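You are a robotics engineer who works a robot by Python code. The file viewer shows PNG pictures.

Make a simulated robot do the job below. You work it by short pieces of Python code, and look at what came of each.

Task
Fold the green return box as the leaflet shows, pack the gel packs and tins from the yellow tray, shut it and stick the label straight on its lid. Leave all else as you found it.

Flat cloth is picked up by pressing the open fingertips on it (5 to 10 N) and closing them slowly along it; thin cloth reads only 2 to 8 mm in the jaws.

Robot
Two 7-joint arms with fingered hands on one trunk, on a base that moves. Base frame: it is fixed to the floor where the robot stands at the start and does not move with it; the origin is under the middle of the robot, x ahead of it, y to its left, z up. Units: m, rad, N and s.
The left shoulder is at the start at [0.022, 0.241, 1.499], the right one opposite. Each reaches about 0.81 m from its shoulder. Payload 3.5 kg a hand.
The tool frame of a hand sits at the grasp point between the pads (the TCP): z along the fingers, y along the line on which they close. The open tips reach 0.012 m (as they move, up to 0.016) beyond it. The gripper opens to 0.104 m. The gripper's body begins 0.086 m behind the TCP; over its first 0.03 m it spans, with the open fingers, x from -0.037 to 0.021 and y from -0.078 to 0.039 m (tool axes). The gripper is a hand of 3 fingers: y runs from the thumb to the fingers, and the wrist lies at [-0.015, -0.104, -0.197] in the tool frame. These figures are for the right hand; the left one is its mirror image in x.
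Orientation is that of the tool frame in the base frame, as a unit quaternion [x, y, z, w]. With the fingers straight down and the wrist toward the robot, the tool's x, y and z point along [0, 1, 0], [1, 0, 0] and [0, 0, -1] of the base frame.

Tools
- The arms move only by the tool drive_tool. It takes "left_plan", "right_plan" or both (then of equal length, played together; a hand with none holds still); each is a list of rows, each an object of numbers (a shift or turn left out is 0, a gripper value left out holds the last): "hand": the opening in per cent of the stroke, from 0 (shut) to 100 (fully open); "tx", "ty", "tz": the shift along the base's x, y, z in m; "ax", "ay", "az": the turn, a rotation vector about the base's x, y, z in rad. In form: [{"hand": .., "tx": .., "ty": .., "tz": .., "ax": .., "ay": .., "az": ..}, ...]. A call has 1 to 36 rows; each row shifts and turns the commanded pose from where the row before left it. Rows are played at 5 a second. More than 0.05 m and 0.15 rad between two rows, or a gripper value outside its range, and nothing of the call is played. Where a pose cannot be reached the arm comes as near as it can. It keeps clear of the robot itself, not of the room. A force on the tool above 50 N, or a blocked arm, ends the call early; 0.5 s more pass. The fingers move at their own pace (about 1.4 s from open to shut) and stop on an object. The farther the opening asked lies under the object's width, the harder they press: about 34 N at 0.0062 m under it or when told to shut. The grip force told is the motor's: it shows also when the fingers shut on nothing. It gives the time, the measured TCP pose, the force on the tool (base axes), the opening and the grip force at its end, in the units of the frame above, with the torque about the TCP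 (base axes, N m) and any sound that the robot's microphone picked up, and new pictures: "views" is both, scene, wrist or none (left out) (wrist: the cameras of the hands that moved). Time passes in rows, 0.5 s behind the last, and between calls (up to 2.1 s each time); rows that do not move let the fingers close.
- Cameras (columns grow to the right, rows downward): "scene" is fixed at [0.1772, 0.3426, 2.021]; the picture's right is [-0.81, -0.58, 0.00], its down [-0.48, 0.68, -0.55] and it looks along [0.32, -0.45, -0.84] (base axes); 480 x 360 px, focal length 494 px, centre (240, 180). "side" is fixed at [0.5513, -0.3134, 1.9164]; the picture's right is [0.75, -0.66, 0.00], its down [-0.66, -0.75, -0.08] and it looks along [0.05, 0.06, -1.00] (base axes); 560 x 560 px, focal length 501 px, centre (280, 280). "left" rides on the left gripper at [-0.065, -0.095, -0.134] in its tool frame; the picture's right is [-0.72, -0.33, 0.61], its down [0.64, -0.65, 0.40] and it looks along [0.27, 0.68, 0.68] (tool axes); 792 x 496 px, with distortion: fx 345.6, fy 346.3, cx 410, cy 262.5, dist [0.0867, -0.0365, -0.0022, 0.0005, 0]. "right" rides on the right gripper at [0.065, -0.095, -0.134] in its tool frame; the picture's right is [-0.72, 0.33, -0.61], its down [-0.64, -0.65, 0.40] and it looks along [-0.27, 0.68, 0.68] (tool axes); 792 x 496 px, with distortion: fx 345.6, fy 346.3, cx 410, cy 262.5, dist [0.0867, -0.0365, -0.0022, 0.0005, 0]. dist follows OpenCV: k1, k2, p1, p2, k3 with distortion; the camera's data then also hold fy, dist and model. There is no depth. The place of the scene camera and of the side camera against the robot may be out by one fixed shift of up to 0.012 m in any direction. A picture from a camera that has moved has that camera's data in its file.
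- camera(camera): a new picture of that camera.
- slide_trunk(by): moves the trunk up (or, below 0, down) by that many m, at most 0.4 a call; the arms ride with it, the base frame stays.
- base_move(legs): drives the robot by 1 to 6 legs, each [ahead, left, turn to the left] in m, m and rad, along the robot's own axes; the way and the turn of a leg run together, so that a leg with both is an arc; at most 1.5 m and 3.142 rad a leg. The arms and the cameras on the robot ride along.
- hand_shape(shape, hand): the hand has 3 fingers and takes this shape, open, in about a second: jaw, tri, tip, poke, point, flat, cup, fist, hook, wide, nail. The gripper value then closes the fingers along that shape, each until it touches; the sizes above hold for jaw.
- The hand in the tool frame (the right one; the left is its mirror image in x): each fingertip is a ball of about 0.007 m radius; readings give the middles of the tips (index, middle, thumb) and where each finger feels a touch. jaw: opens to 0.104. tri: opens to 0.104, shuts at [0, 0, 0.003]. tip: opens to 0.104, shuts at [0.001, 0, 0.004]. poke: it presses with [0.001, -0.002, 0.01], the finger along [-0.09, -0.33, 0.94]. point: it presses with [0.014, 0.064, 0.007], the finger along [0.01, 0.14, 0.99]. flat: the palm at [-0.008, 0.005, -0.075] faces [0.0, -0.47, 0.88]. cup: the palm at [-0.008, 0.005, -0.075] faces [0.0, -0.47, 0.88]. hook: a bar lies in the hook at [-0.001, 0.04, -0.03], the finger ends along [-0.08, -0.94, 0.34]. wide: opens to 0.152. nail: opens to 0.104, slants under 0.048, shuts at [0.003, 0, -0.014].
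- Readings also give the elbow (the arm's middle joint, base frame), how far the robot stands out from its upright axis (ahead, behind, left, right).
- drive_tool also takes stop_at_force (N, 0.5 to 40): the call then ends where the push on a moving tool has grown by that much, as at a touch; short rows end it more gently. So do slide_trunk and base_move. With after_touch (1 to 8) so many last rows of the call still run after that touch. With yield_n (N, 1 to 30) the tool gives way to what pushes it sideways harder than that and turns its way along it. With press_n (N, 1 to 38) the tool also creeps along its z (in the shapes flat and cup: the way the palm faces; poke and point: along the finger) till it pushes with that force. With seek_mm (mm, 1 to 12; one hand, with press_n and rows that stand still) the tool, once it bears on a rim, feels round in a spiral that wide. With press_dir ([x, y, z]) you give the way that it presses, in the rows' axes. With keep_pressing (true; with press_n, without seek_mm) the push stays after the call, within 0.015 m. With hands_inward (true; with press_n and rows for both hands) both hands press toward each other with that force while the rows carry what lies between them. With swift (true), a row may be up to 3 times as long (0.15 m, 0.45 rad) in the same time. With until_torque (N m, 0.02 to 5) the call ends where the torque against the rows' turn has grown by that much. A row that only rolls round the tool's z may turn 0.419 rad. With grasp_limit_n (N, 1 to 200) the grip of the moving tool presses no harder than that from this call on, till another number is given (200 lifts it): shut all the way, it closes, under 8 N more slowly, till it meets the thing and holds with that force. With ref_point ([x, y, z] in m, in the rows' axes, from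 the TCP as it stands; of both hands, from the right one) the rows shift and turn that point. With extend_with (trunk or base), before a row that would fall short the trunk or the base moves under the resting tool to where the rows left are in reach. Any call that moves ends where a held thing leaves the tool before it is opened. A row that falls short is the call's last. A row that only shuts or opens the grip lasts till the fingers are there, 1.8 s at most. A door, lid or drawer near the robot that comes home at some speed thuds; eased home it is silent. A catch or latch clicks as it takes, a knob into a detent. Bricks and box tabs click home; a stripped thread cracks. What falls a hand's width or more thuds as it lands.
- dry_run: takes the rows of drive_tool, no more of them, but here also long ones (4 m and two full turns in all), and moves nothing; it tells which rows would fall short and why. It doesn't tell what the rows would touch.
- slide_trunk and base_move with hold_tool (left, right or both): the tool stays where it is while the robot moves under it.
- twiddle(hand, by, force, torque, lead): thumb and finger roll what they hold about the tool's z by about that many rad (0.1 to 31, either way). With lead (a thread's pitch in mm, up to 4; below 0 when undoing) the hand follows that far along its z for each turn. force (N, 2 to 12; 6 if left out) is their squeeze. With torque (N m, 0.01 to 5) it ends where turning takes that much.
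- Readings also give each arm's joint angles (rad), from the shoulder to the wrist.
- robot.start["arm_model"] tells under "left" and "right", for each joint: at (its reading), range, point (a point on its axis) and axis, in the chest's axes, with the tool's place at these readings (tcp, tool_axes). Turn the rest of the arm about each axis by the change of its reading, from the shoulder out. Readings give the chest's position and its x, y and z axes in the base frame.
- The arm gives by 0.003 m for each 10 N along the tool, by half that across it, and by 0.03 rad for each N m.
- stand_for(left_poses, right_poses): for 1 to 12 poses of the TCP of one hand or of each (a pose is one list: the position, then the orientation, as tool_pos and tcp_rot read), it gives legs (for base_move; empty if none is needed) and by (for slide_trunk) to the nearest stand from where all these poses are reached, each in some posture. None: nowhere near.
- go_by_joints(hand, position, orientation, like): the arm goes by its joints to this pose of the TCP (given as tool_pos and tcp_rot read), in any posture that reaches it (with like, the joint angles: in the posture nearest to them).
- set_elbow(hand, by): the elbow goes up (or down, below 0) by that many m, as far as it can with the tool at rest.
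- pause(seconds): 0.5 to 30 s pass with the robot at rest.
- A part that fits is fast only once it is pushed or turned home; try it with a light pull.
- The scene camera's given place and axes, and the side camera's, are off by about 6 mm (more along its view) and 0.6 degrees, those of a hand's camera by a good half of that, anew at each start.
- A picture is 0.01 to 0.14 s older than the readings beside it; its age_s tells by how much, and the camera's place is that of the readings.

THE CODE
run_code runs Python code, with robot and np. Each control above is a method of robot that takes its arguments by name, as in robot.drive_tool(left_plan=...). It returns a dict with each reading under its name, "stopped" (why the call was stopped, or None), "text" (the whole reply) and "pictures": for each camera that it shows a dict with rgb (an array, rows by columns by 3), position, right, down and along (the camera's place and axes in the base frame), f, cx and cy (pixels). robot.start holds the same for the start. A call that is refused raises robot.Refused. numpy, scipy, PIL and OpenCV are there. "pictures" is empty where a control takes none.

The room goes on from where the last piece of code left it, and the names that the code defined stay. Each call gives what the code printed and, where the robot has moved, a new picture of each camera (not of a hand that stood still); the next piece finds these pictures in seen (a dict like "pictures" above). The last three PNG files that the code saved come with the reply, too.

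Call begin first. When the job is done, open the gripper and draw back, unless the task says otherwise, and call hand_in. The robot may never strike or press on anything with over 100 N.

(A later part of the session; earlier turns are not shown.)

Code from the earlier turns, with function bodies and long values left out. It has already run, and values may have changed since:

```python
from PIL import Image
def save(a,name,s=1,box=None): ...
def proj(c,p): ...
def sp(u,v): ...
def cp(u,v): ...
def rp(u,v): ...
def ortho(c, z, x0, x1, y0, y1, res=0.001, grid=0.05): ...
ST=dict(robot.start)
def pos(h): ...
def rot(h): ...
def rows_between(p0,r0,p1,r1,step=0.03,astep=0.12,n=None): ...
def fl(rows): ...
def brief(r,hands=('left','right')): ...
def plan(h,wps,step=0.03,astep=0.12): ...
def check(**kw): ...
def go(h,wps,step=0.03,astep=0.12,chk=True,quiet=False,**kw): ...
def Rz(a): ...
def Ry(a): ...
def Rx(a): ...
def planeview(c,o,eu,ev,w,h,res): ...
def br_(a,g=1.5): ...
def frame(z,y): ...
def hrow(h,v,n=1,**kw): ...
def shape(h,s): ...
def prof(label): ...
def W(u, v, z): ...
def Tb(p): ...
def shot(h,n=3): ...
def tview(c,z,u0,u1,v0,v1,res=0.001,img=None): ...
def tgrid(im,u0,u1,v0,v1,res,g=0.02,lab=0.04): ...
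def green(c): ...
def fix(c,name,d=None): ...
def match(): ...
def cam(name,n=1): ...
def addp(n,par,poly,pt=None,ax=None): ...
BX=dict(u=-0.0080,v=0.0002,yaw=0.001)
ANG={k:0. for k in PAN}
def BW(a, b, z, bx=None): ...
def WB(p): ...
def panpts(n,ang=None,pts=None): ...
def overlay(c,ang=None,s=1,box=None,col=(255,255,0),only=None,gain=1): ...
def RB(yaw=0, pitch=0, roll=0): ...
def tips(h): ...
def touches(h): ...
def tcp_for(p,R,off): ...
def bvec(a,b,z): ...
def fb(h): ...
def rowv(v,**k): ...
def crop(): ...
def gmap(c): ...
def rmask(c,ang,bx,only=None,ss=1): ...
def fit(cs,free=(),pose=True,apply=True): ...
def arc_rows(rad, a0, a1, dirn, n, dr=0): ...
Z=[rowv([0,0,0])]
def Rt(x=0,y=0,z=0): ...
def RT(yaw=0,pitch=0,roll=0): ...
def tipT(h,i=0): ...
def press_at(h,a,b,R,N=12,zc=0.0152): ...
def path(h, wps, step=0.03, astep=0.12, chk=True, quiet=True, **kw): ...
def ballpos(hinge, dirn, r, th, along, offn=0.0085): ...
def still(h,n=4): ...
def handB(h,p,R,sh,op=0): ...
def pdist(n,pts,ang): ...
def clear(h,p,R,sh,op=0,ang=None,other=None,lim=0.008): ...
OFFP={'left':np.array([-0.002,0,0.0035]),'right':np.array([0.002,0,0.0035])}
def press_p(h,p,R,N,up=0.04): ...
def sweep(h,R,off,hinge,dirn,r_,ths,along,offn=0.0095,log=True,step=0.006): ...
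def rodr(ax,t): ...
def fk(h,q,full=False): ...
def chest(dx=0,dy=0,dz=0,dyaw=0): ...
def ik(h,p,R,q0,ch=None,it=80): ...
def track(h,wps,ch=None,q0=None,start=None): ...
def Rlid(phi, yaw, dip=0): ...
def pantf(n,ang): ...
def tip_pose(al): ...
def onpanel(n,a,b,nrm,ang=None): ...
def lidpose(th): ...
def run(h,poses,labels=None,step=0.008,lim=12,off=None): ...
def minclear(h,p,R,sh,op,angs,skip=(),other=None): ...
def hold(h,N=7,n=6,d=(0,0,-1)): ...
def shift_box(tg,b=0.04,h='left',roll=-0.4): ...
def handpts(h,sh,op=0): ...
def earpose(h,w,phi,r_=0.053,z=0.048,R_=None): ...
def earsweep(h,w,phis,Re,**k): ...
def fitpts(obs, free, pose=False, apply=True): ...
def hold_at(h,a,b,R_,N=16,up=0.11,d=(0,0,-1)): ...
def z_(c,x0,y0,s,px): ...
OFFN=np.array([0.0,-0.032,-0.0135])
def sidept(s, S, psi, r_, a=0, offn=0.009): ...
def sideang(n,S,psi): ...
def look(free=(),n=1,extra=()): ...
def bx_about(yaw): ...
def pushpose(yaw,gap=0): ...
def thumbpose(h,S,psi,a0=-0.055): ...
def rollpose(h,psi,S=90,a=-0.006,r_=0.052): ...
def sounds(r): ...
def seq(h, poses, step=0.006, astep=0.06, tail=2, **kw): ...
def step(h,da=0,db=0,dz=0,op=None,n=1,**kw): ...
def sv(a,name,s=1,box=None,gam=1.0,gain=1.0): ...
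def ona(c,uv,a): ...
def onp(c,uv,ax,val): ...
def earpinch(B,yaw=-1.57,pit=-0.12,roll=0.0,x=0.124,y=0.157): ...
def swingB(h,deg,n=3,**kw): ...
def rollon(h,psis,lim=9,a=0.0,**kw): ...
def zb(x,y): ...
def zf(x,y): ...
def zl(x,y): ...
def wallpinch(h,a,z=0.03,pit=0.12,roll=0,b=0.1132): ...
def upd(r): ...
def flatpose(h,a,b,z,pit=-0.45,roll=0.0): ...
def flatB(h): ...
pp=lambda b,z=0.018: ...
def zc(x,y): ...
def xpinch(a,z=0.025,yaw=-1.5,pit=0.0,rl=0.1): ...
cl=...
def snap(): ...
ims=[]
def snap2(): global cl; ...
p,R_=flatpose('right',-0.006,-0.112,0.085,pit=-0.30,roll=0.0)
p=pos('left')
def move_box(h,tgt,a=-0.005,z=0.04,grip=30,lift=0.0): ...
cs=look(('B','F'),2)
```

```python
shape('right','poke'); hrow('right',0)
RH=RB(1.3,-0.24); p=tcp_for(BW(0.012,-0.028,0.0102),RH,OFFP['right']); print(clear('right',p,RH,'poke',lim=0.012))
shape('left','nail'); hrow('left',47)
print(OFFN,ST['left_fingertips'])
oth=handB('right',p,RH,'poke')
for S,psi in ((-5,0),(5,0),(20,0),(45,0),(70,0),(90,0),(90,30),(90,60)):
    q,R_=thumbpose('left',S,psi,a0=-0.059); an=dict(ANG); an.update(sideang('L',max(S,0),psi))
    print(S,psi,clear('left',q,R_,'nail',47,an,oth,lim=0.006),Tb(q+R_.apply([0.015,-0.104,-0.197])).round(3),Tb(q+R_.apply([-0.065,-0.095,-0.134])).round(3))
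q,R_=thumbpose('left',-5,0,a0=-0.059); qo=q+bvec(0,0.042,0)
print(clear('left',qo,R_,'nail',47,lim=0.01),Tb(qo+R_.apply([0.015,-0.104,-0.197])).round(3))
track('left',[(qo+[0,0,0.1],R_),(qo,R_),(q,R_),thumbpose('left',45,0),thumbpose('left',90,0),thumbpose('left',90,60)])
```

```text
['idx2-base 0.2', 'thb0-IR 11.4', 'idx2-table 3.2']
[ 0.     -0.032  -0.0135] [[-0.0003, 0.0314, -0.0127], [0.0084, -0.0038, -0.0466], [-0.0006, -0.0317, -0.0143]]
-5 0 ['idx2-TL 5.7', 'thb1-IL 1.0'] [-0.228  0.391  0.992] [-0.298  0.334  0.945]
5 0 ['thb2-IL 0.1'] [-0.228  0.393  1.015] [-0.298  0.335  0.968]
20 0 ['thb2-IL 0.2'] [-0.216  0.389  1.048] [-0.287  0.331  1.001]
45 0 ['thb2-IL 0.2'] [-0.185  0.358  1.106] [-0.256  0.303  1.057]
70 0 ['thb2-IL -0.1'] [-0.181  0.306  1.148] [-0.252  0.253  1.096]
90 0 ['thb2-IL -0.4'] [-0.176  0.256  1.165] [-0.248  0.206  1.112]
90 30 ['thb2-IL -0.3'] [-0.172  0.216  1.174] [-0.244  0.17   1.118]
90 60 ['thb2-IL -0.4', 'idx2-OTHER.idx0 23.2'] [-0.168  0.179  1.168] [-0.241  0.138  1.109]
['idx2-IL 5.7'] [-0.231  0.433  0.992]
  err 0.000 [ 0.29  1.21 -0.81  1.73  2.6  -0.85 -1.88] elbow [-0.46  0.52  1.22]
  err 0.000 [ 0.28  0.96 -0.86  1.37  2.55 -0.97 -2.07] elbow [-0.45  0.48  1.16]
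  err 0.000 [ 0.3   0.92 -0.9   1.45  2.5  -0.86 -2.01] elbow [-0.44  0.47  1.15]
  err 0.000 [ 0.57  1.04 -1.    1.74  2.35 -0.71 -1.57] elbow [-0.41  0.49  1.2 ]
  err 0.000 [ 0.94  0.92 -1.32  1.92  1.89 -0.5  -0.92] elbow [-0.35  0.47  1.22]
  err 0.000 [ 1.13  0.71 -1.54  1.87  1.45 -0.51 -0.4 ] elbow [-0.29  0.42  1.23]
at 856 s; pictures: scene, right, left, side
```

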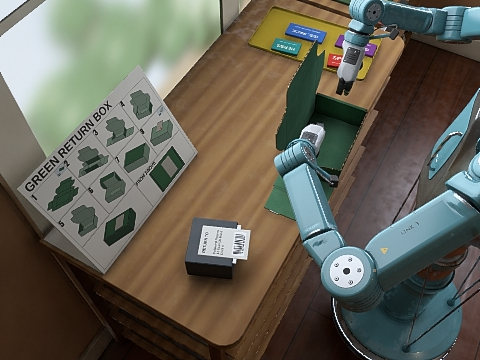

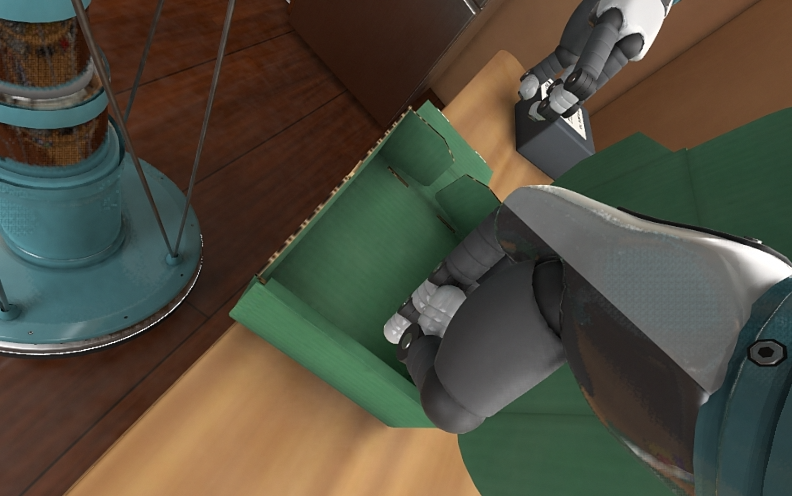

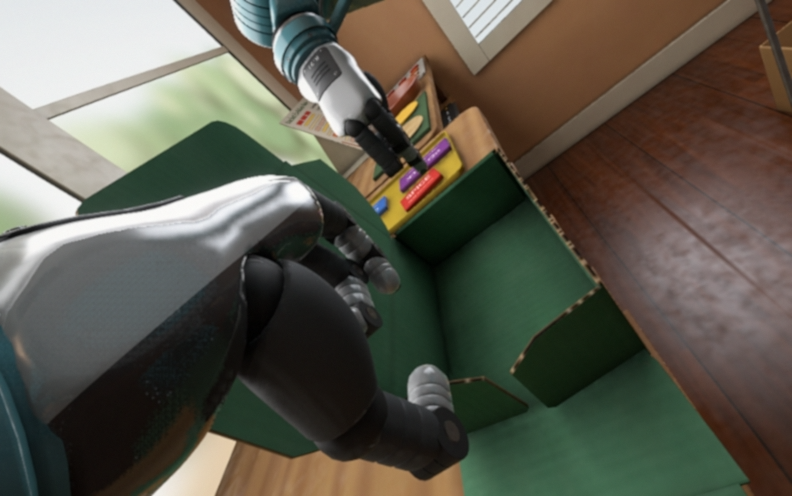

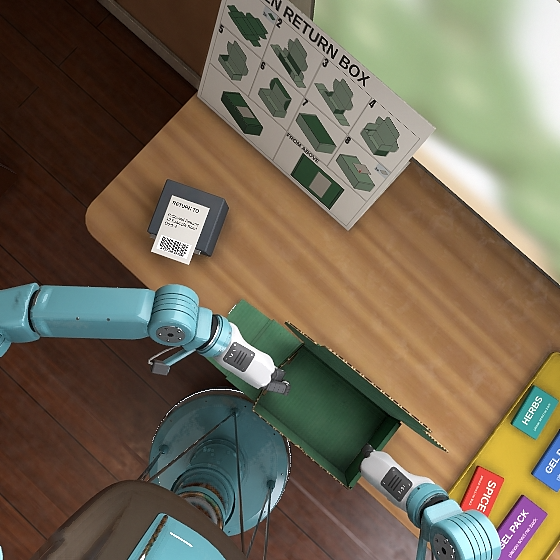

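```python
hold_at('right',0.012,-0.028,RH,N=10)
print(tips('right')[0],fb('right').round(1))
path('left',[(qo+[0,0,0.10],R_),(qo+[0,0,0.03],R_)],step=0.025)
cs=look(('B',),2)
q,R_=thumbpose('left',-5,0,a0=-0.059); qo=q+bvec(0,0.042,0)
path('left',[(qo,R_)],step=0.006,stop_at_force=3); print(tips('left'),fb('left').round(1))
path('left',[(q,R_)],step=0.006,stop_at_force=3); print(tips('left'),fb('left').round(1),Tb(BW(*tips('left')[2])))
cl=cam('left',2); save(overlay(cl,s=1.5,gain=1.3,only=['SL','IL','TL']),'c.png')
```

```text
['idx2-base 0.2', 'idx2-table 3.2']
time: 859.9 | Rtool_pos: [0.5065, -0.5276, 0.9135] | Rtcp_rot: [0.048, 0.992, 0.119, 0.005] | Rforce: [0.5, 0.4, 0.2] | Rwrist_torque: [0.02, -0.01, -0.01] | Rwidth: 0.0002 | Rgrasp_force: 0.0 | Rtouch: [[0.0046, 0.0044, 0.0107], -, -] | stopped in row 7 (right hand): the force on the tool changed by as much as was asked; the commanded pose now lies on the row's line, as far along as the tool got
hold right [-0.7 -0.7  8.7] [ 0.0122 -0.0282  0.0098] [0.0017, -0.0005, 0.0032]
[ 0.0122 -0.0282  0.0098] [-0.7 -0.7  8.7]
{'u': -0.1349, 'v': -0.0123, 'yaw': 0.067} {'B': 85.9} -22537 -22537
[[-0.053   0.2357  0.0168]
 [-0.0502  0.2846  0.0249]
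 [-0.0596  0.2883 -0.0175]] [-0.4 -0.5  0.6]
[[-0.0534  0.1925  0.0157]
 [-0.0505  0.2413  0.0238]
 [-0.0599  0.245  -0.0186]] [ 0.4 -0.7  0.4] [-0.211   0.2282  0.8814]
at 867 s; pictures: scene, right, left, side, c.png
```

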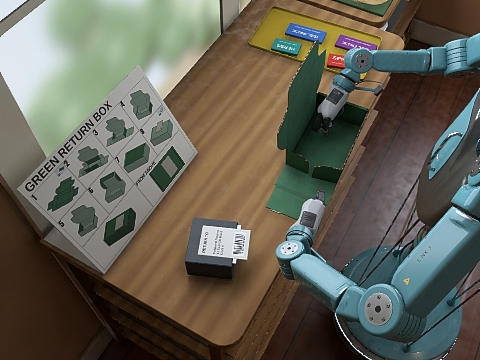

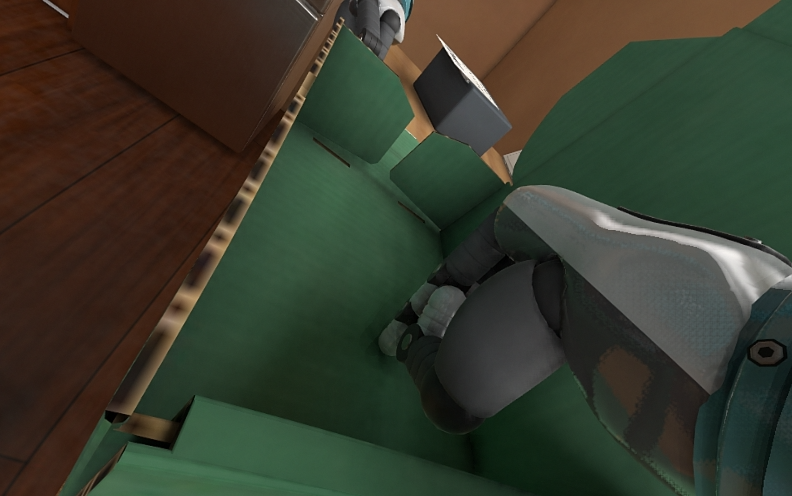

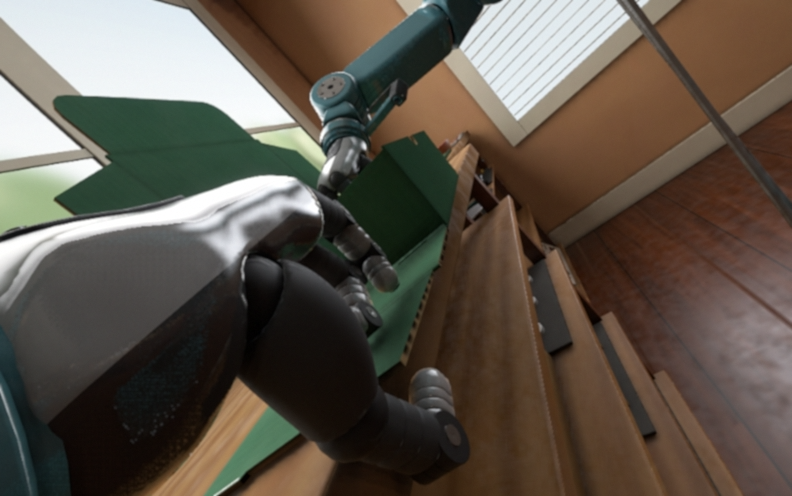

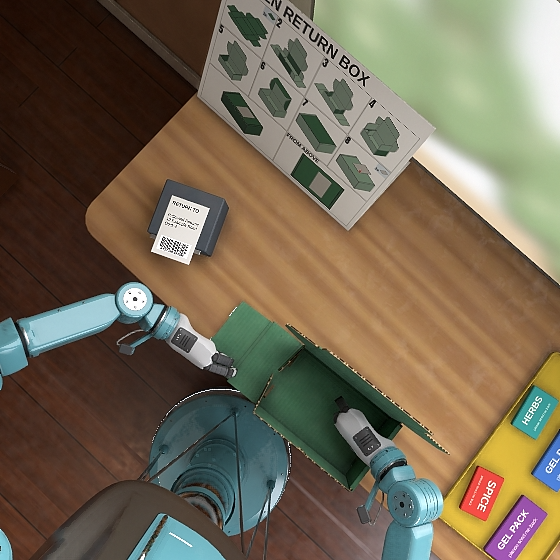

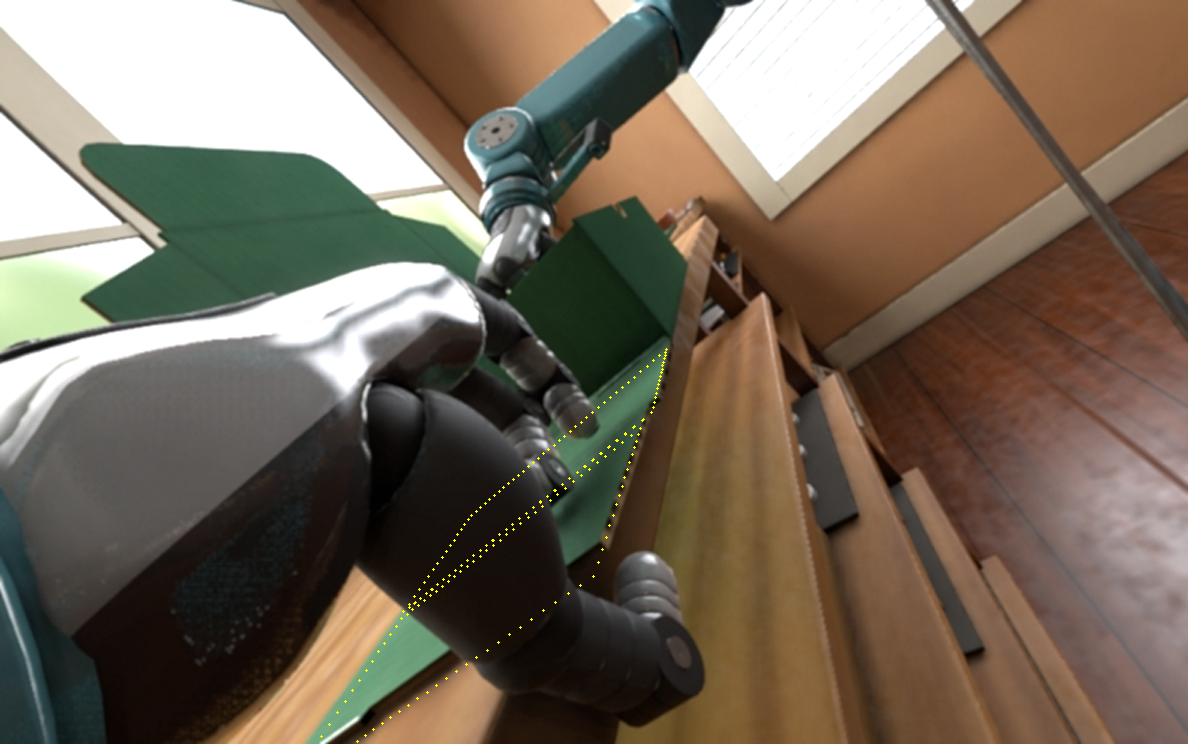

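```python
path('left',[thumbpose('left',S,0,a0=-0.059) for S in (0,5,12,20,30,40)],step=0.012); print(tips('left')[2],fb('left').round(1),fb('right').round(1),ST.get('left_touch'))
path('left',[thumbpose('left',S,0) for S in (50,60,70,80,90)],step=0.012); print(tips('left')[2],fb('left').round(1),fb('right').round(1),ST.get('left_touch'))
ANG.update(sideang('L',80,20))
cr=cam('right',2); sv(cr['rgb'],'a.png',1.5,None,0.8,1.3)
```

```text
[-0.0205  0.224   0.0797] [ 0.   0.2 -1.6] [0.2 2.1 9.9] [None, None, [-0.001, -0.0246, -0.016]]
[-0.022   0.1264  0.1327] [0.1 1.4 0.2] [-0.   1.7  9.3] [None, None, [-0.0005, -0.0277, -0.006]]
at 873 s; pictures: scene, left, side, a.png
```

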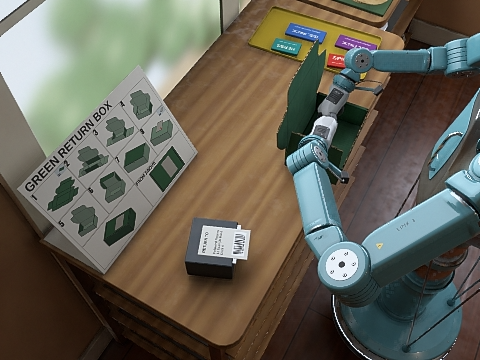

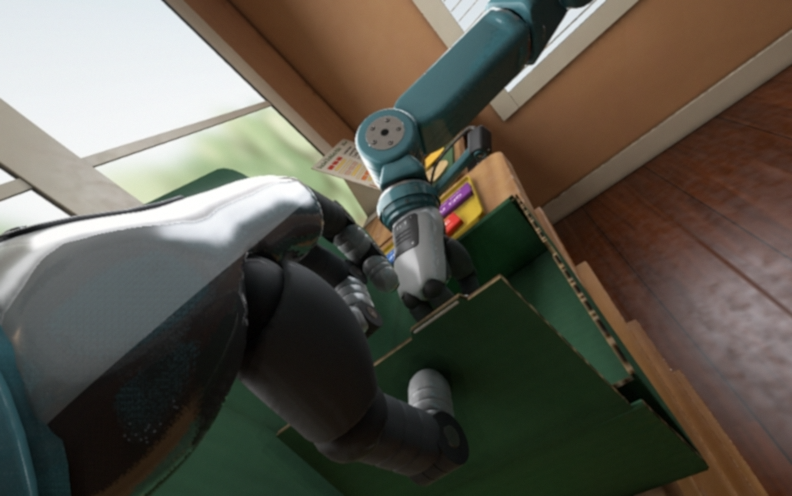

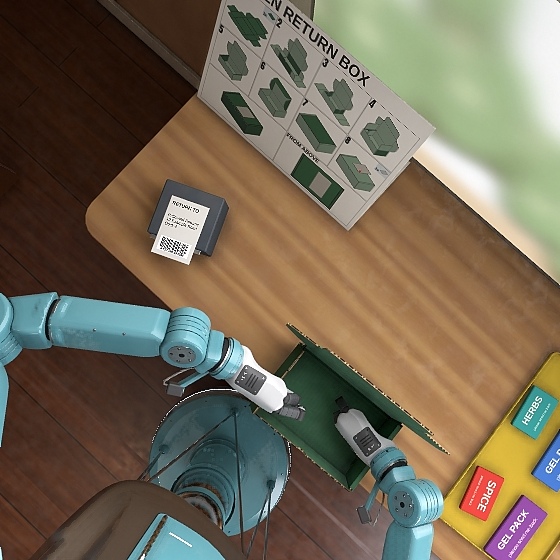

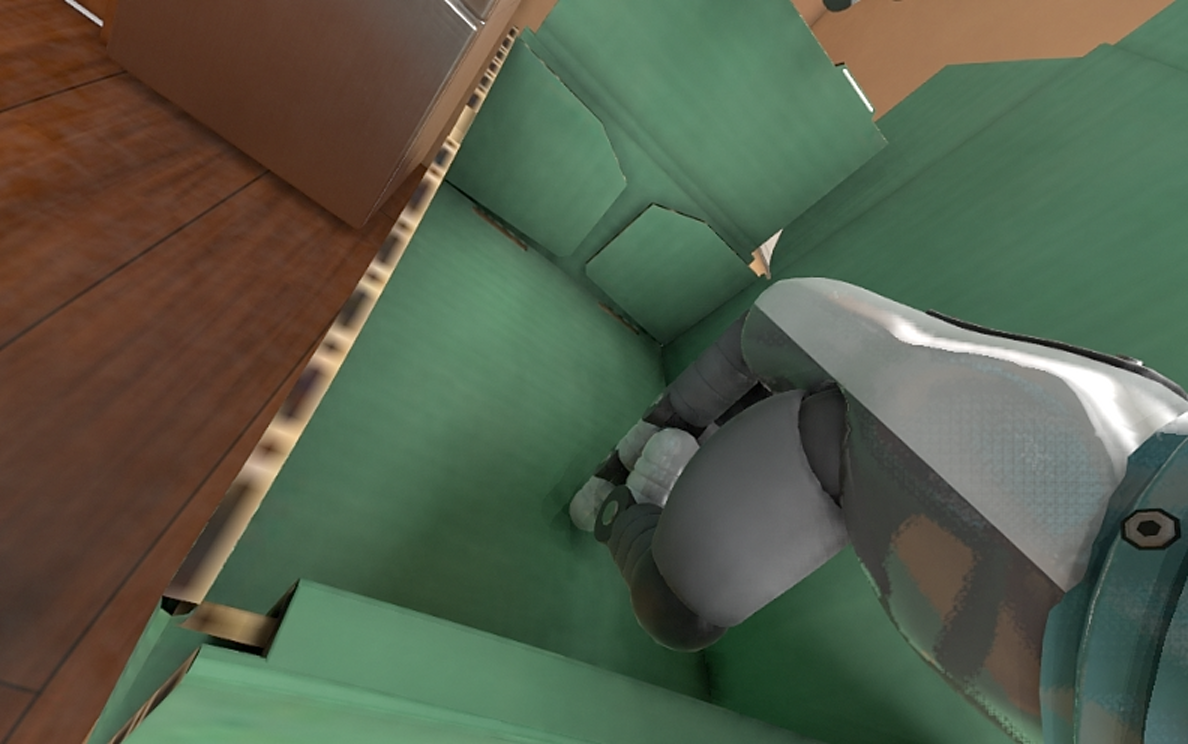

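```python
path('left',[thumbpose('left',90,ps) for ps in (15,30,45,60)],step=0.012); print(tips('left')[2],fb('left').round(1),fb('right').round(1),ST.get('left_touch'))
path('left',[thumbpose('left',90,30),thumbpose('left',85,5),thumbpose('left',65,0)],step=0.015)
p=pos('left'); path('left',[(p+bvec(0,0.012,0.05),None)],step=0.015)
shape('left','jaw'); hrow('left',58)
ANG.update(sideang('L',68,16))
cs=look(('SL','TL'),2,extra=('right',))
save(overlay(cs[2],s=1.5,gain=1.3,only=['SL','IL','TL','B','F']),'a.png'); save(overlay(cs[0],s=3,box=(170,250,460,520)),'b.png')
```

```text
[-0.0195  0.0712  0.1145] [-0.5  1.4  0.8] [ 0.9  1.7 10.8] [None, None, [0.0037, -0.0272, -0.0068]]
{'u': -0.1363, 'v': -0.0145, 'yaw': 0.064} {'SL': 60.9, 'TL': 18.0} -192341 -192341
at 882 s; pictures: scene, left, side, a.png, b.png
```

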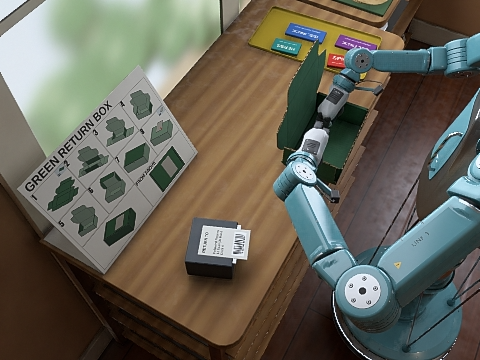

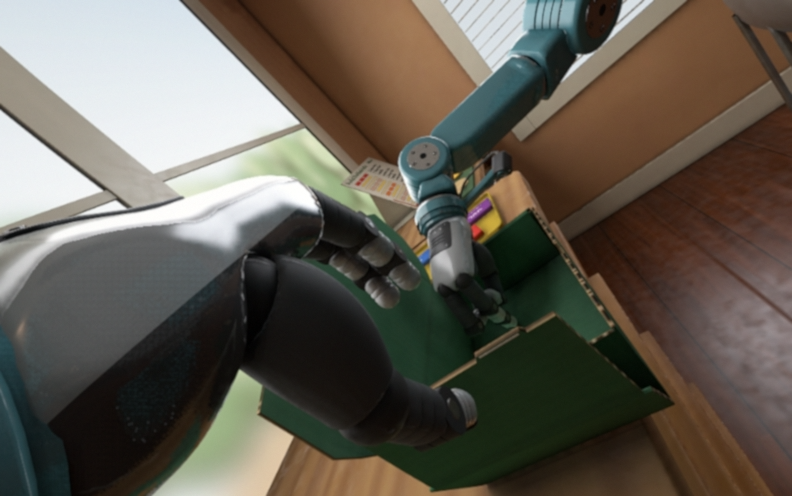

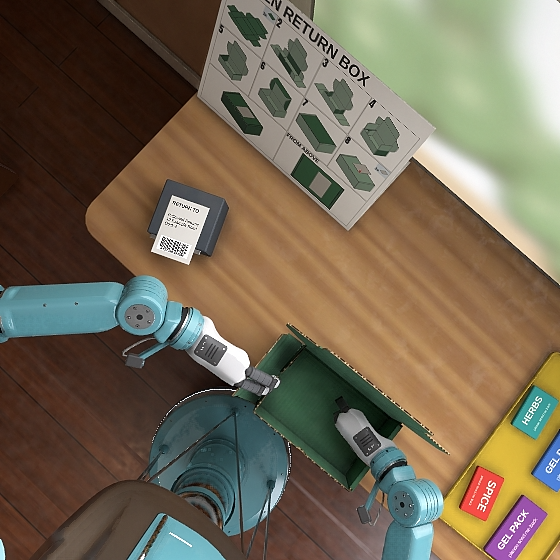

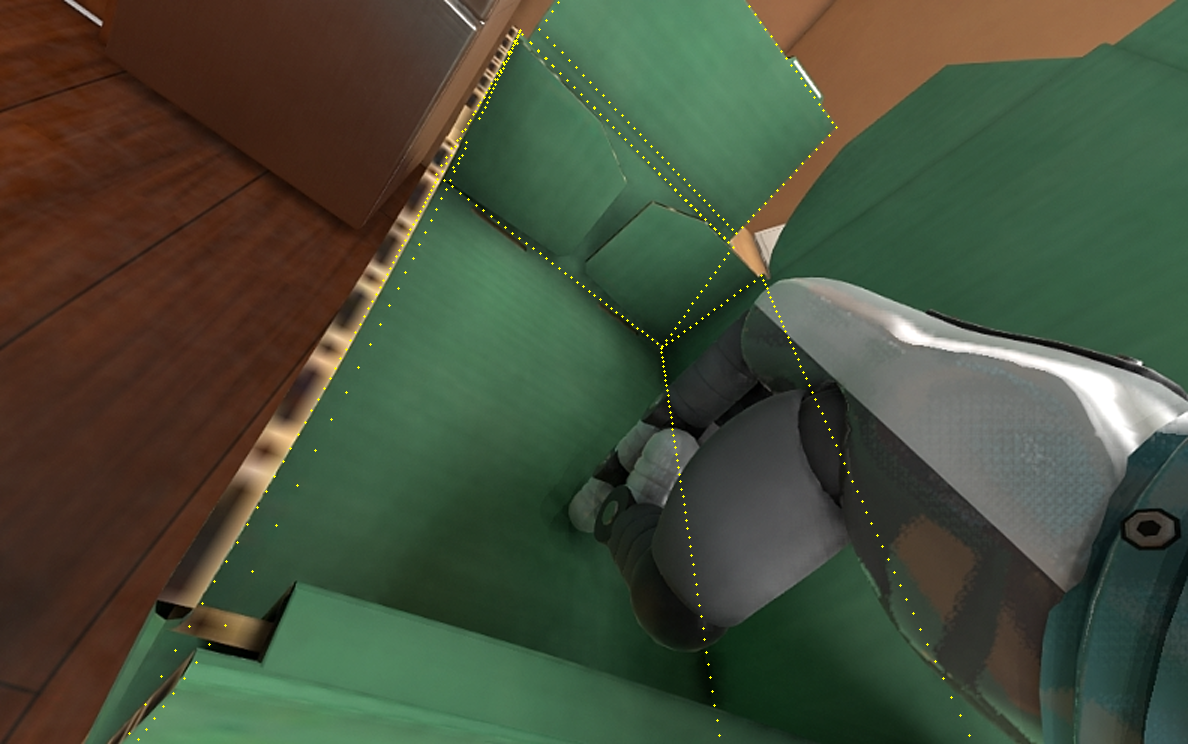

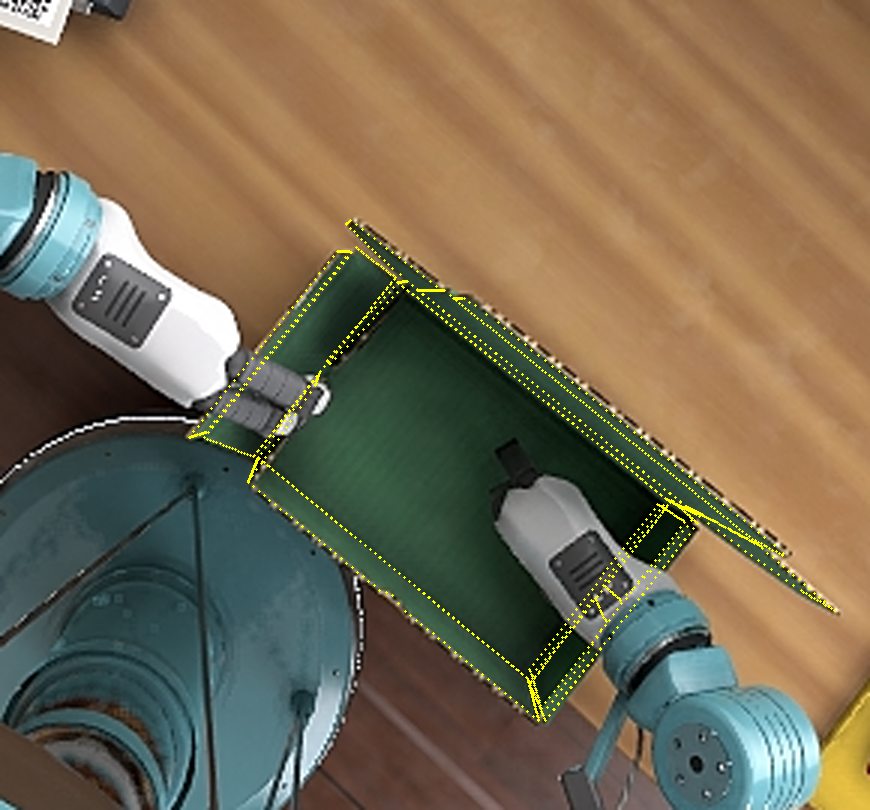

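```python
print(tips('left'))
p1,R1,op=rollpose('left',15,S=54,a=0.0)
po=p1+bvec(0,0.015,0)
ph=np.array(po); ph[2]=pos('left')[2]
oth=handB('right',pos('right'),rot('right'),'poke')
for t in (0,0.3,0.6,1): print(clear('left',pos('left')+(ph-pos('left'))*t,R1,'jaw',58,lim=0.006),end=' ')
for t in (0.3,0.6,1): print(clear('left',ph+(po-ph)*t,R1,'jaw',58,lim=0.006),end=' ')
print(Tb(po+R1.apply([0.015,-0.104,-0.197])).round(3),op)
for S,f in ((75,18),(88,22),(90,35),(90,60),(90,92),(90,120),(90,150),(90,178)):
    q,R_,op=rollpose('left',f,S=S,a=0.0); an=dict(ANG); an.update(sideang('L',S,f)); print(S,f,clear('left',q,R_,'jaw',op,an,oth,lim=0.004))
```

```text
[[-0.0167  0.1246  0.1814]
 [ 0.      0.1272  0.1819]
 [-0.0194  0.1905  0.1458]]
[] [] [] [] [] [] [] [-0.161  0.407  1.117] 55.00000000000001
75 18 ['mid1-IL -2.4']
88 22 ['idx2-IL 0.5']
90 35 ['idx2-IL 0.3']
90 60 ['idx2-IL 0.1']
90 92 ['thb2-eFL 0.7', 'thb2-SL 1.1', 'idx2-IL 0.2']
90 120 ['thb2-eFL -0.6', 'thb2-SL -0.2', 'mid2-IL 0.8']
90 150 ['thb2-eFL -1.0', 'thb2-SL -0.7', 'mid2-IL 0.3']
90 178 ['thb2-eFL -1.9', 'thb2-eBL 2.2', 'thb2-SL -1.9', 'thb1-TL -0.0', 'mid2-IL -2.2']
at 882 s; pictures: none, as the robot has not moved
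```

```python
path('left',[(ph,R1),(po,R1)],step=0.015)
hrow('left',55)
r=seq('left',[rollpose('left',15,S=54,a=0.0)[:2]+(None,)]+[rollpose('left',f,S=S_,a=0.0)[:2]+(None,) for S_,f in ((75,18),(88,22),(90,35))],step=0.008)
r=seq('left',[rollpose('left',f,a=0.0)[:2]+(None,) for f in (50,65,80,92)],step=0.008)
ANG.update(sideang('L',90,92))
cs=look(('B',),2,extra=('right',))
save(overlay(cs[2],s=1.5,gain=1.3,only=['SL','IL','TL','B','F']),'a.png')
cl=cam('left',2); save(overlay(cl,s=1.5,gain=1.3,only=['SL','IL','TL','B','F']),'c.png')
```

```text
F [-0.2  0.9  0.1] other [ 0.7  0.4 10.2] w 0.0571 grip 0.0 touch [[-0.009, 0.0379, 0.0124], None, None]
[[-0.0072  0.0928  0.1256]
 [ 0.0094  0.0942  0.1247]
 [-0.0049  0.1568  0.0899]]
F [-0.2  0.9  1.4] other [ 0.1  0.2 10.1] w 0.0568 grip 0.0 touch [None, [0.0089, 0.0365, 0.0122], None]
[[-0.0086  0.0579  0.0845]
 [ 0.0081  0.0592  0.0838]
 [-0.0056  0.1258  0.0568]]
{'u': -0.1356, 'v': -0.0145, 'yaw': 0.0597} {'B': 86.4} -168745 -168745
at 892 s; pictures: scene, left, side, a.png, c.png
```

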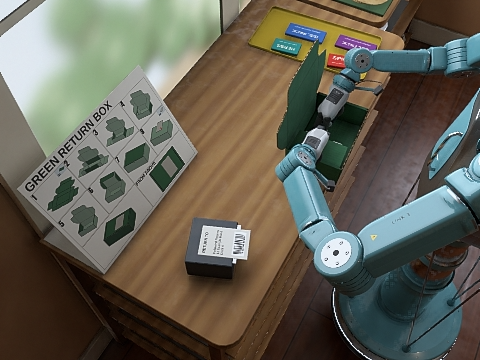

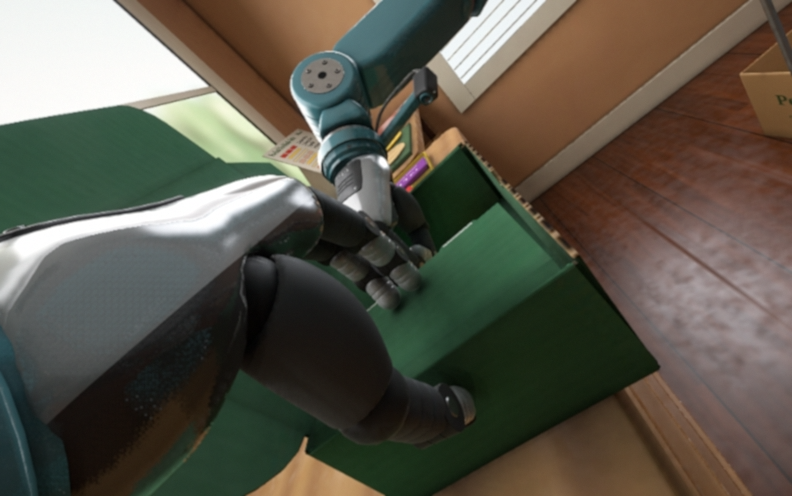

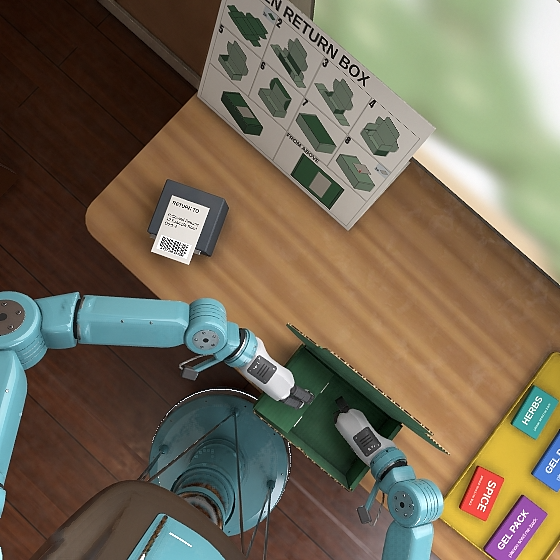

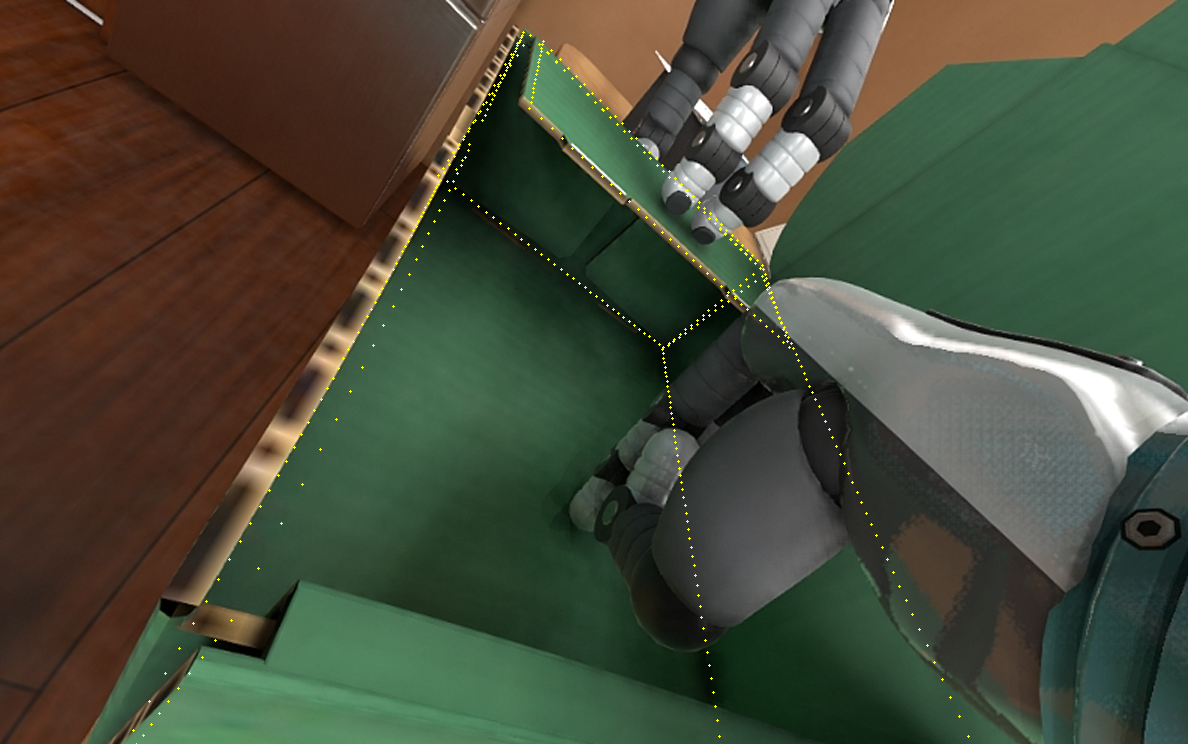

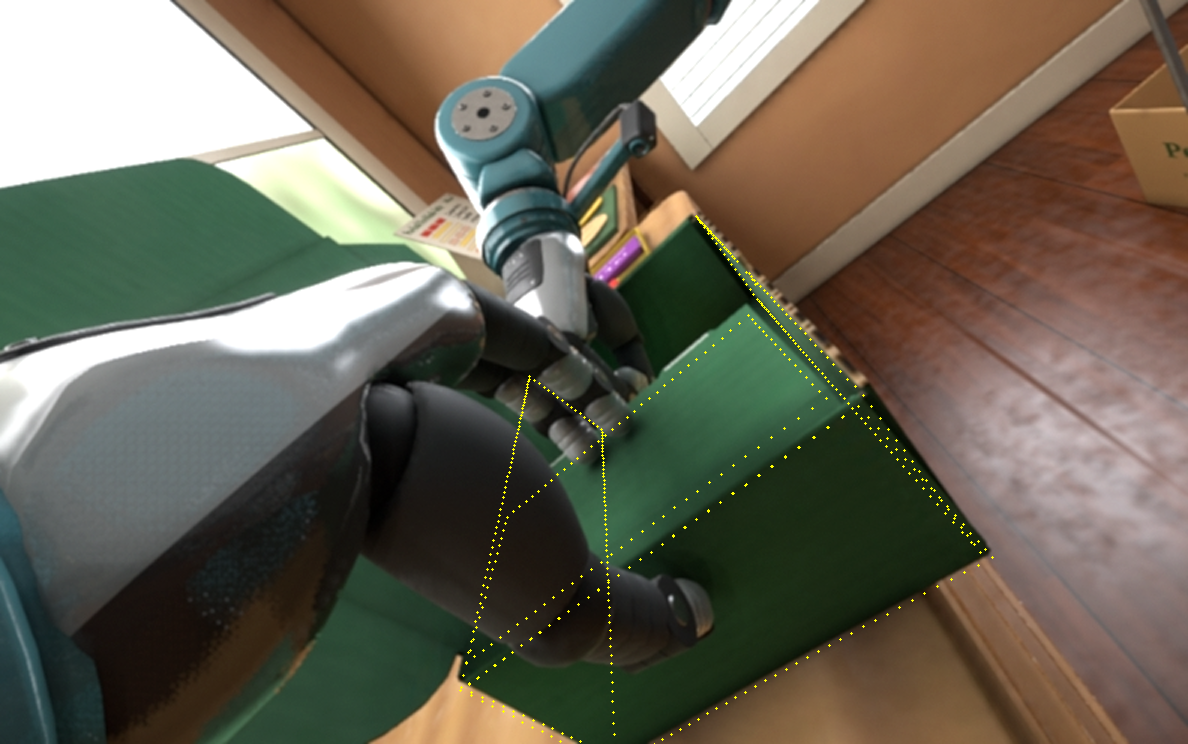

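```python
ok=rollon('left',(108,124,140,155,168),lim=7)
if ok:
    pr,Rr=wallpinch('left',0.0,0.028,0.2)
    r=seq('left',[(pr,Rr,11)],step=0.004)
    r=hrow('left',0,grasp_limit_n=15); print(sounds(r),ST['left_width'],ST['left_grasp_force'],fb('left').round(1),fb('right').round(1)); print(tips('left'))
cr=cam('right',3); sv(cr['rgb'],'a.png',4,(270,0,550,260),0.6,2)
```

```text
psi 108 F [0.7 0.1 1.2] other [ 0.1 -0.6  9.2] w 0.0537 grip 0.1 touch [None, [0.0146, 0.0335, 0.0116], None]
[[-0.0065  0.0599  0.0687]
 [ 0.01    0.061   0.0684]
 [-0.0052  0.128   0.0556]]
psi 124 F [-0.2 -0.2  2.1] other [ 0.1 -0.6  9.7] w 0.0487 grip 0.1 touch [None, [0.0143, 0.0304, 0.0115], None]
[[-0.0072  0.0618  0.0534]
 [ 0.0101  0.0613  0.0542]
 [-0.0044  0.1247  0.0513]]
psi 140 F [ 0.8 -1.7  2.4] other [ 0.2 -0.4 10.3] w 0.0379 grip 0.1 touch [None, [0.0141, 0.0248, 0.0102], None]
[[-0.0101  0.0719  0.0393]
 [ 0.0077  0.0717  0.0404]
 [-0.0071  0.1257  0.0435]]
psi 155 F [-1.5 -1.   2.1] other [ 0.2 -0.9 10.6] w 0.0275 grip 3.5 touch [[-0.0058, 0.0133, 0.0056], [0.0107, 0.0157, 0.0068], [-0.0009, -0.0113, 0.0011]]
[[-0.009   0.0848  0.0321]
 [ 0.009   0.0839  0.0328]
 [-0.0047  0.1202  0.037 ]]
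psi 168 F [-4.1 -4.2  8.4] other [ 0.2 -1.8 11. ] w 0.0227 grip 16.3 touch [[-0.0064, 0.0129, 0.0042], [0.0142, 0.0167, 0.0101], [0.0002, -0.0114, 0.0017]]
[[-0.0075  0.0868  0.0304]
 [ 0.0097  0.0853  0.0312]
 [-0.0041  0.1194  0.0372]]
at 899 s; pictures: scene, left, side, a.png
```

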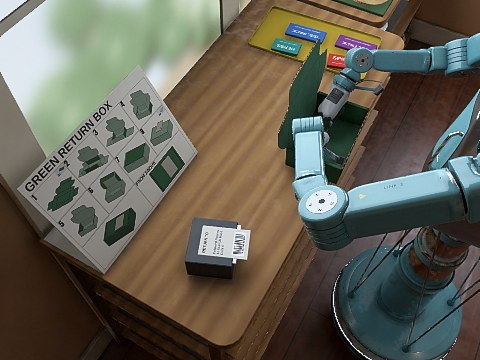

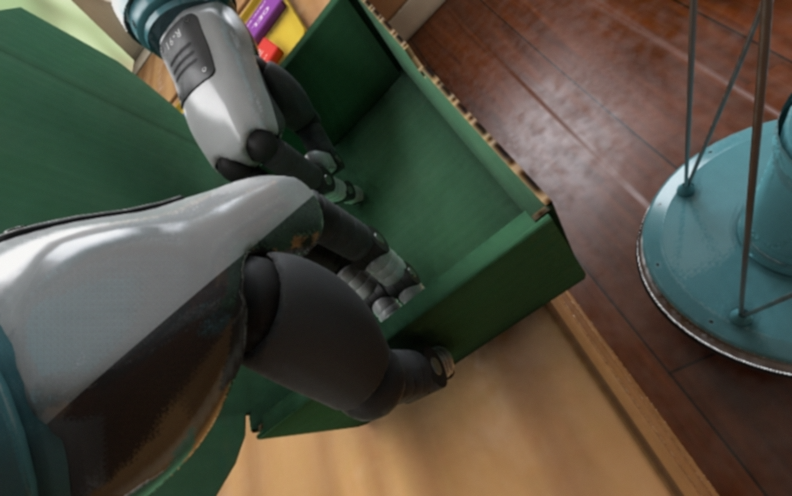

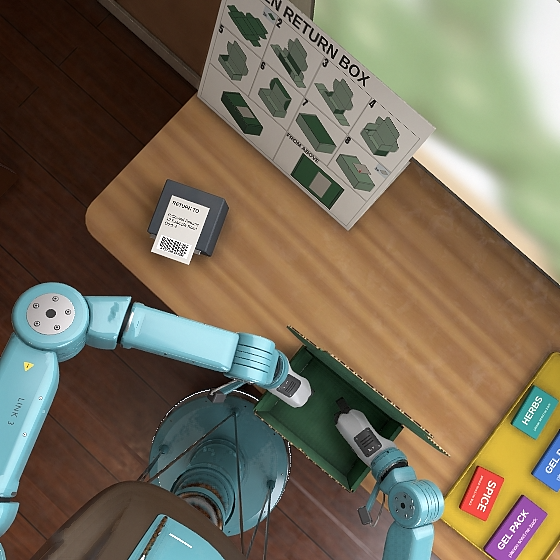

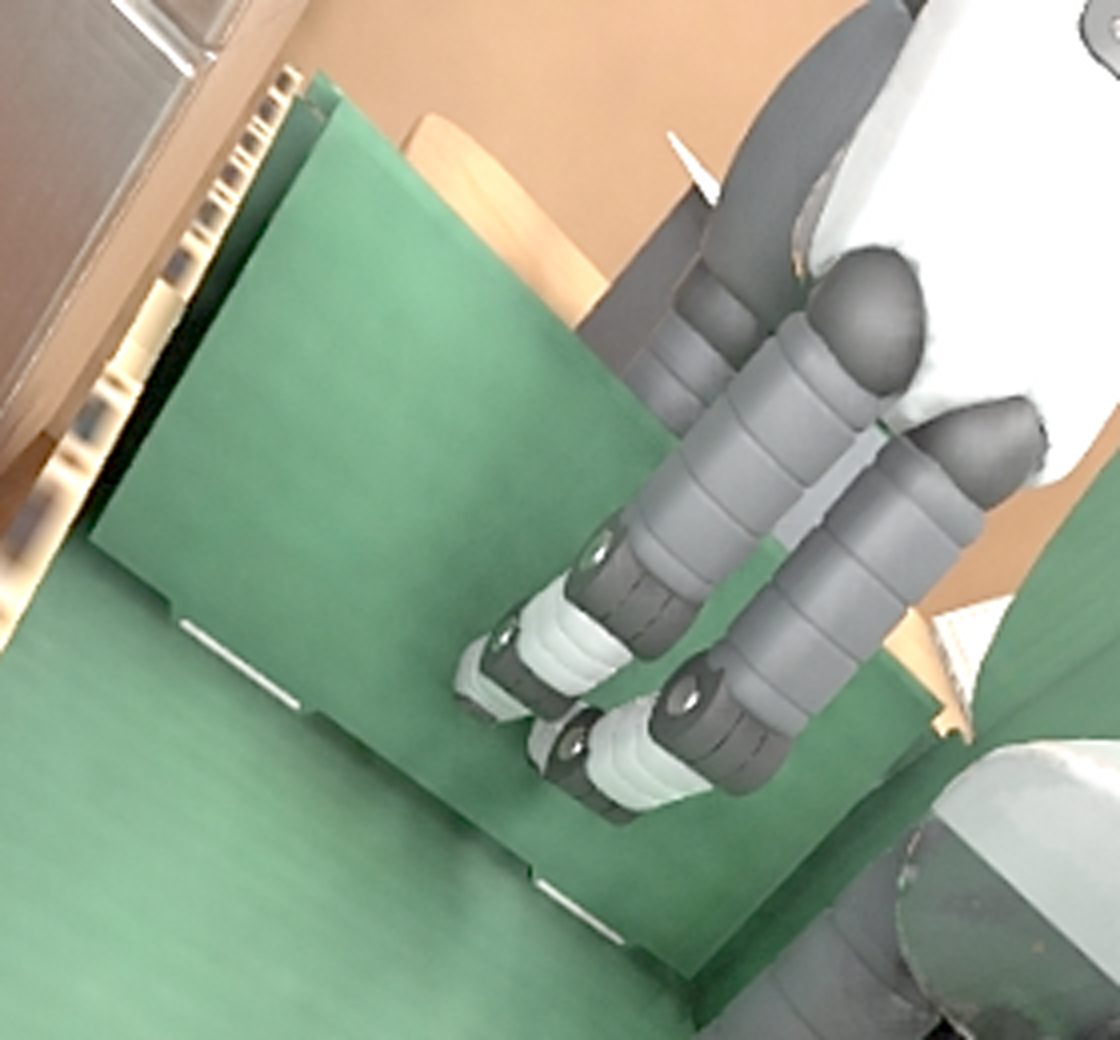

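```python
def zq(x,y): return (270+(x+.5)/4-.5,(y+.5)/4-.5)
print(WB(cr['position']))
for n,q,a in (('tabB0',(538,884),0.028),('tabB1',(622,943),0.051),('cornerB',(692,978),0.068),('tabF1',(298,708),-0.028),('topB',(940,712),0.071)):
    print(n,onp(cr,zq(*q),0,a).round(4),onp(cr,zq(*q),2,0.004).round(4))
print(WB(pos('left')+rot('left').apply(ST['left_touch'][0])),WB(pos('left')+rot('left').apply(ST['left_touch'][1])),WB(pos('left')+rot('left').apply(ST['left_touch'][2])))
cl=cam('left',3); sv(cl['rgb'],'c.png',8,(490,170,600,260),0.6,2)
```

```text
[-0.0851 -0.1336  0.1245]
tabB0 [0.028  0.0901 0.0029] [0.027  0.0881 0.004 ]
tabB1 [0.051  0.0899 0.0034] [0.0503 0.0888 0.004 ]
cornerB [0.068  0.0887 0.0071] [0.0721 0.0946 0.004 ]
tabF1 [-0.028   0.0969 -0.0007] [-0.0301  0.0883  0.004 ]
topB [0.071  0.1122 0.0748] [0.2938 0.4629 0.004 ]
[-0.0082  0.0911  0.0302] [0.0125 0.0892 0.0239] [-0.0029  0.115   0.0363]
at 899 s; pictures: c.png
```

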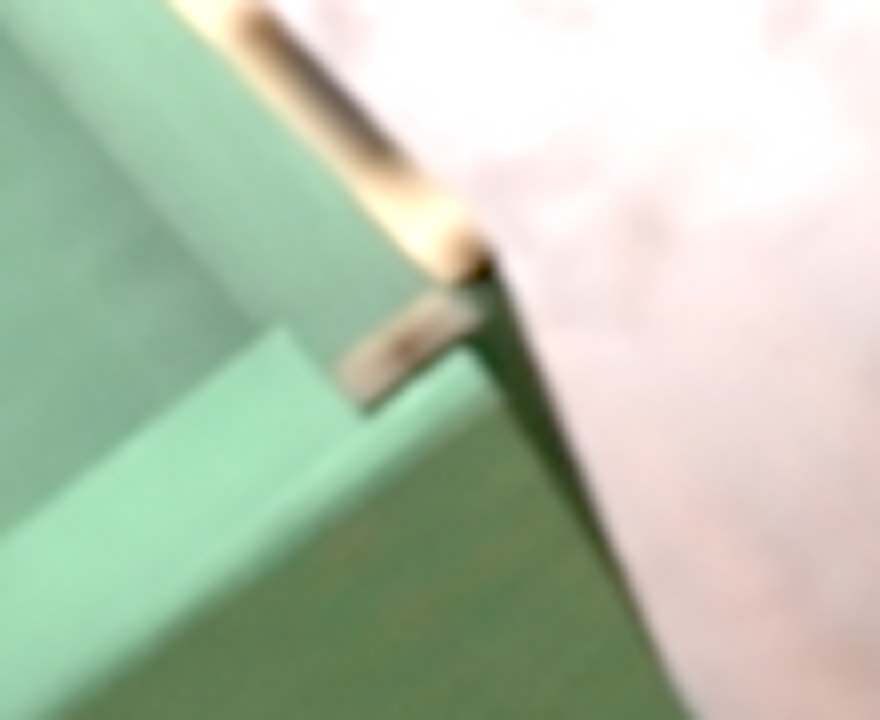

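```python
step('left',dz=0.004,db=0.002,n=2)
for N in (22,28,34):
    r=hrow('left',0,n=4,grasp_limit_n=N); t=tips('left'); print(N,sounds(r),ST['left_width'],ST['left_grasp_force'],fb('left').round(1),fb('right').round(1),t[:,1],t[:,2])
    if sounds(r) or t[2,1]-t[:2,1].mean()<0.0205: break
cr=cam('right',3); sv(cr['rgb'],'a.png',4,(270,0,550,260),0.6,2)
```

```text
F [ 0.1 -4.4  1.4] oth [-0.4 -0.3 10.7] w 0.0223 g 9.2 fing [0.003  0.0875 0.0311] thumb [-0.0014  0.1227  0.0379]  
22 [] 0.0203 21.6 [-0.1 -3.   1.3] [ 0.4  0.2 10.7] [0.0936 0.0911 0.122 ] [0.0312 0.031  0.0362]
28 [] 0.013 28.1 [-0.5  0.9  1.1] [ 0.5 -0.2 10. ] [0.1003 0.1005 0.1185] [0.0321 0.0318 0.0361]
at 903 s; pictures: scene, left, side, a.png
```

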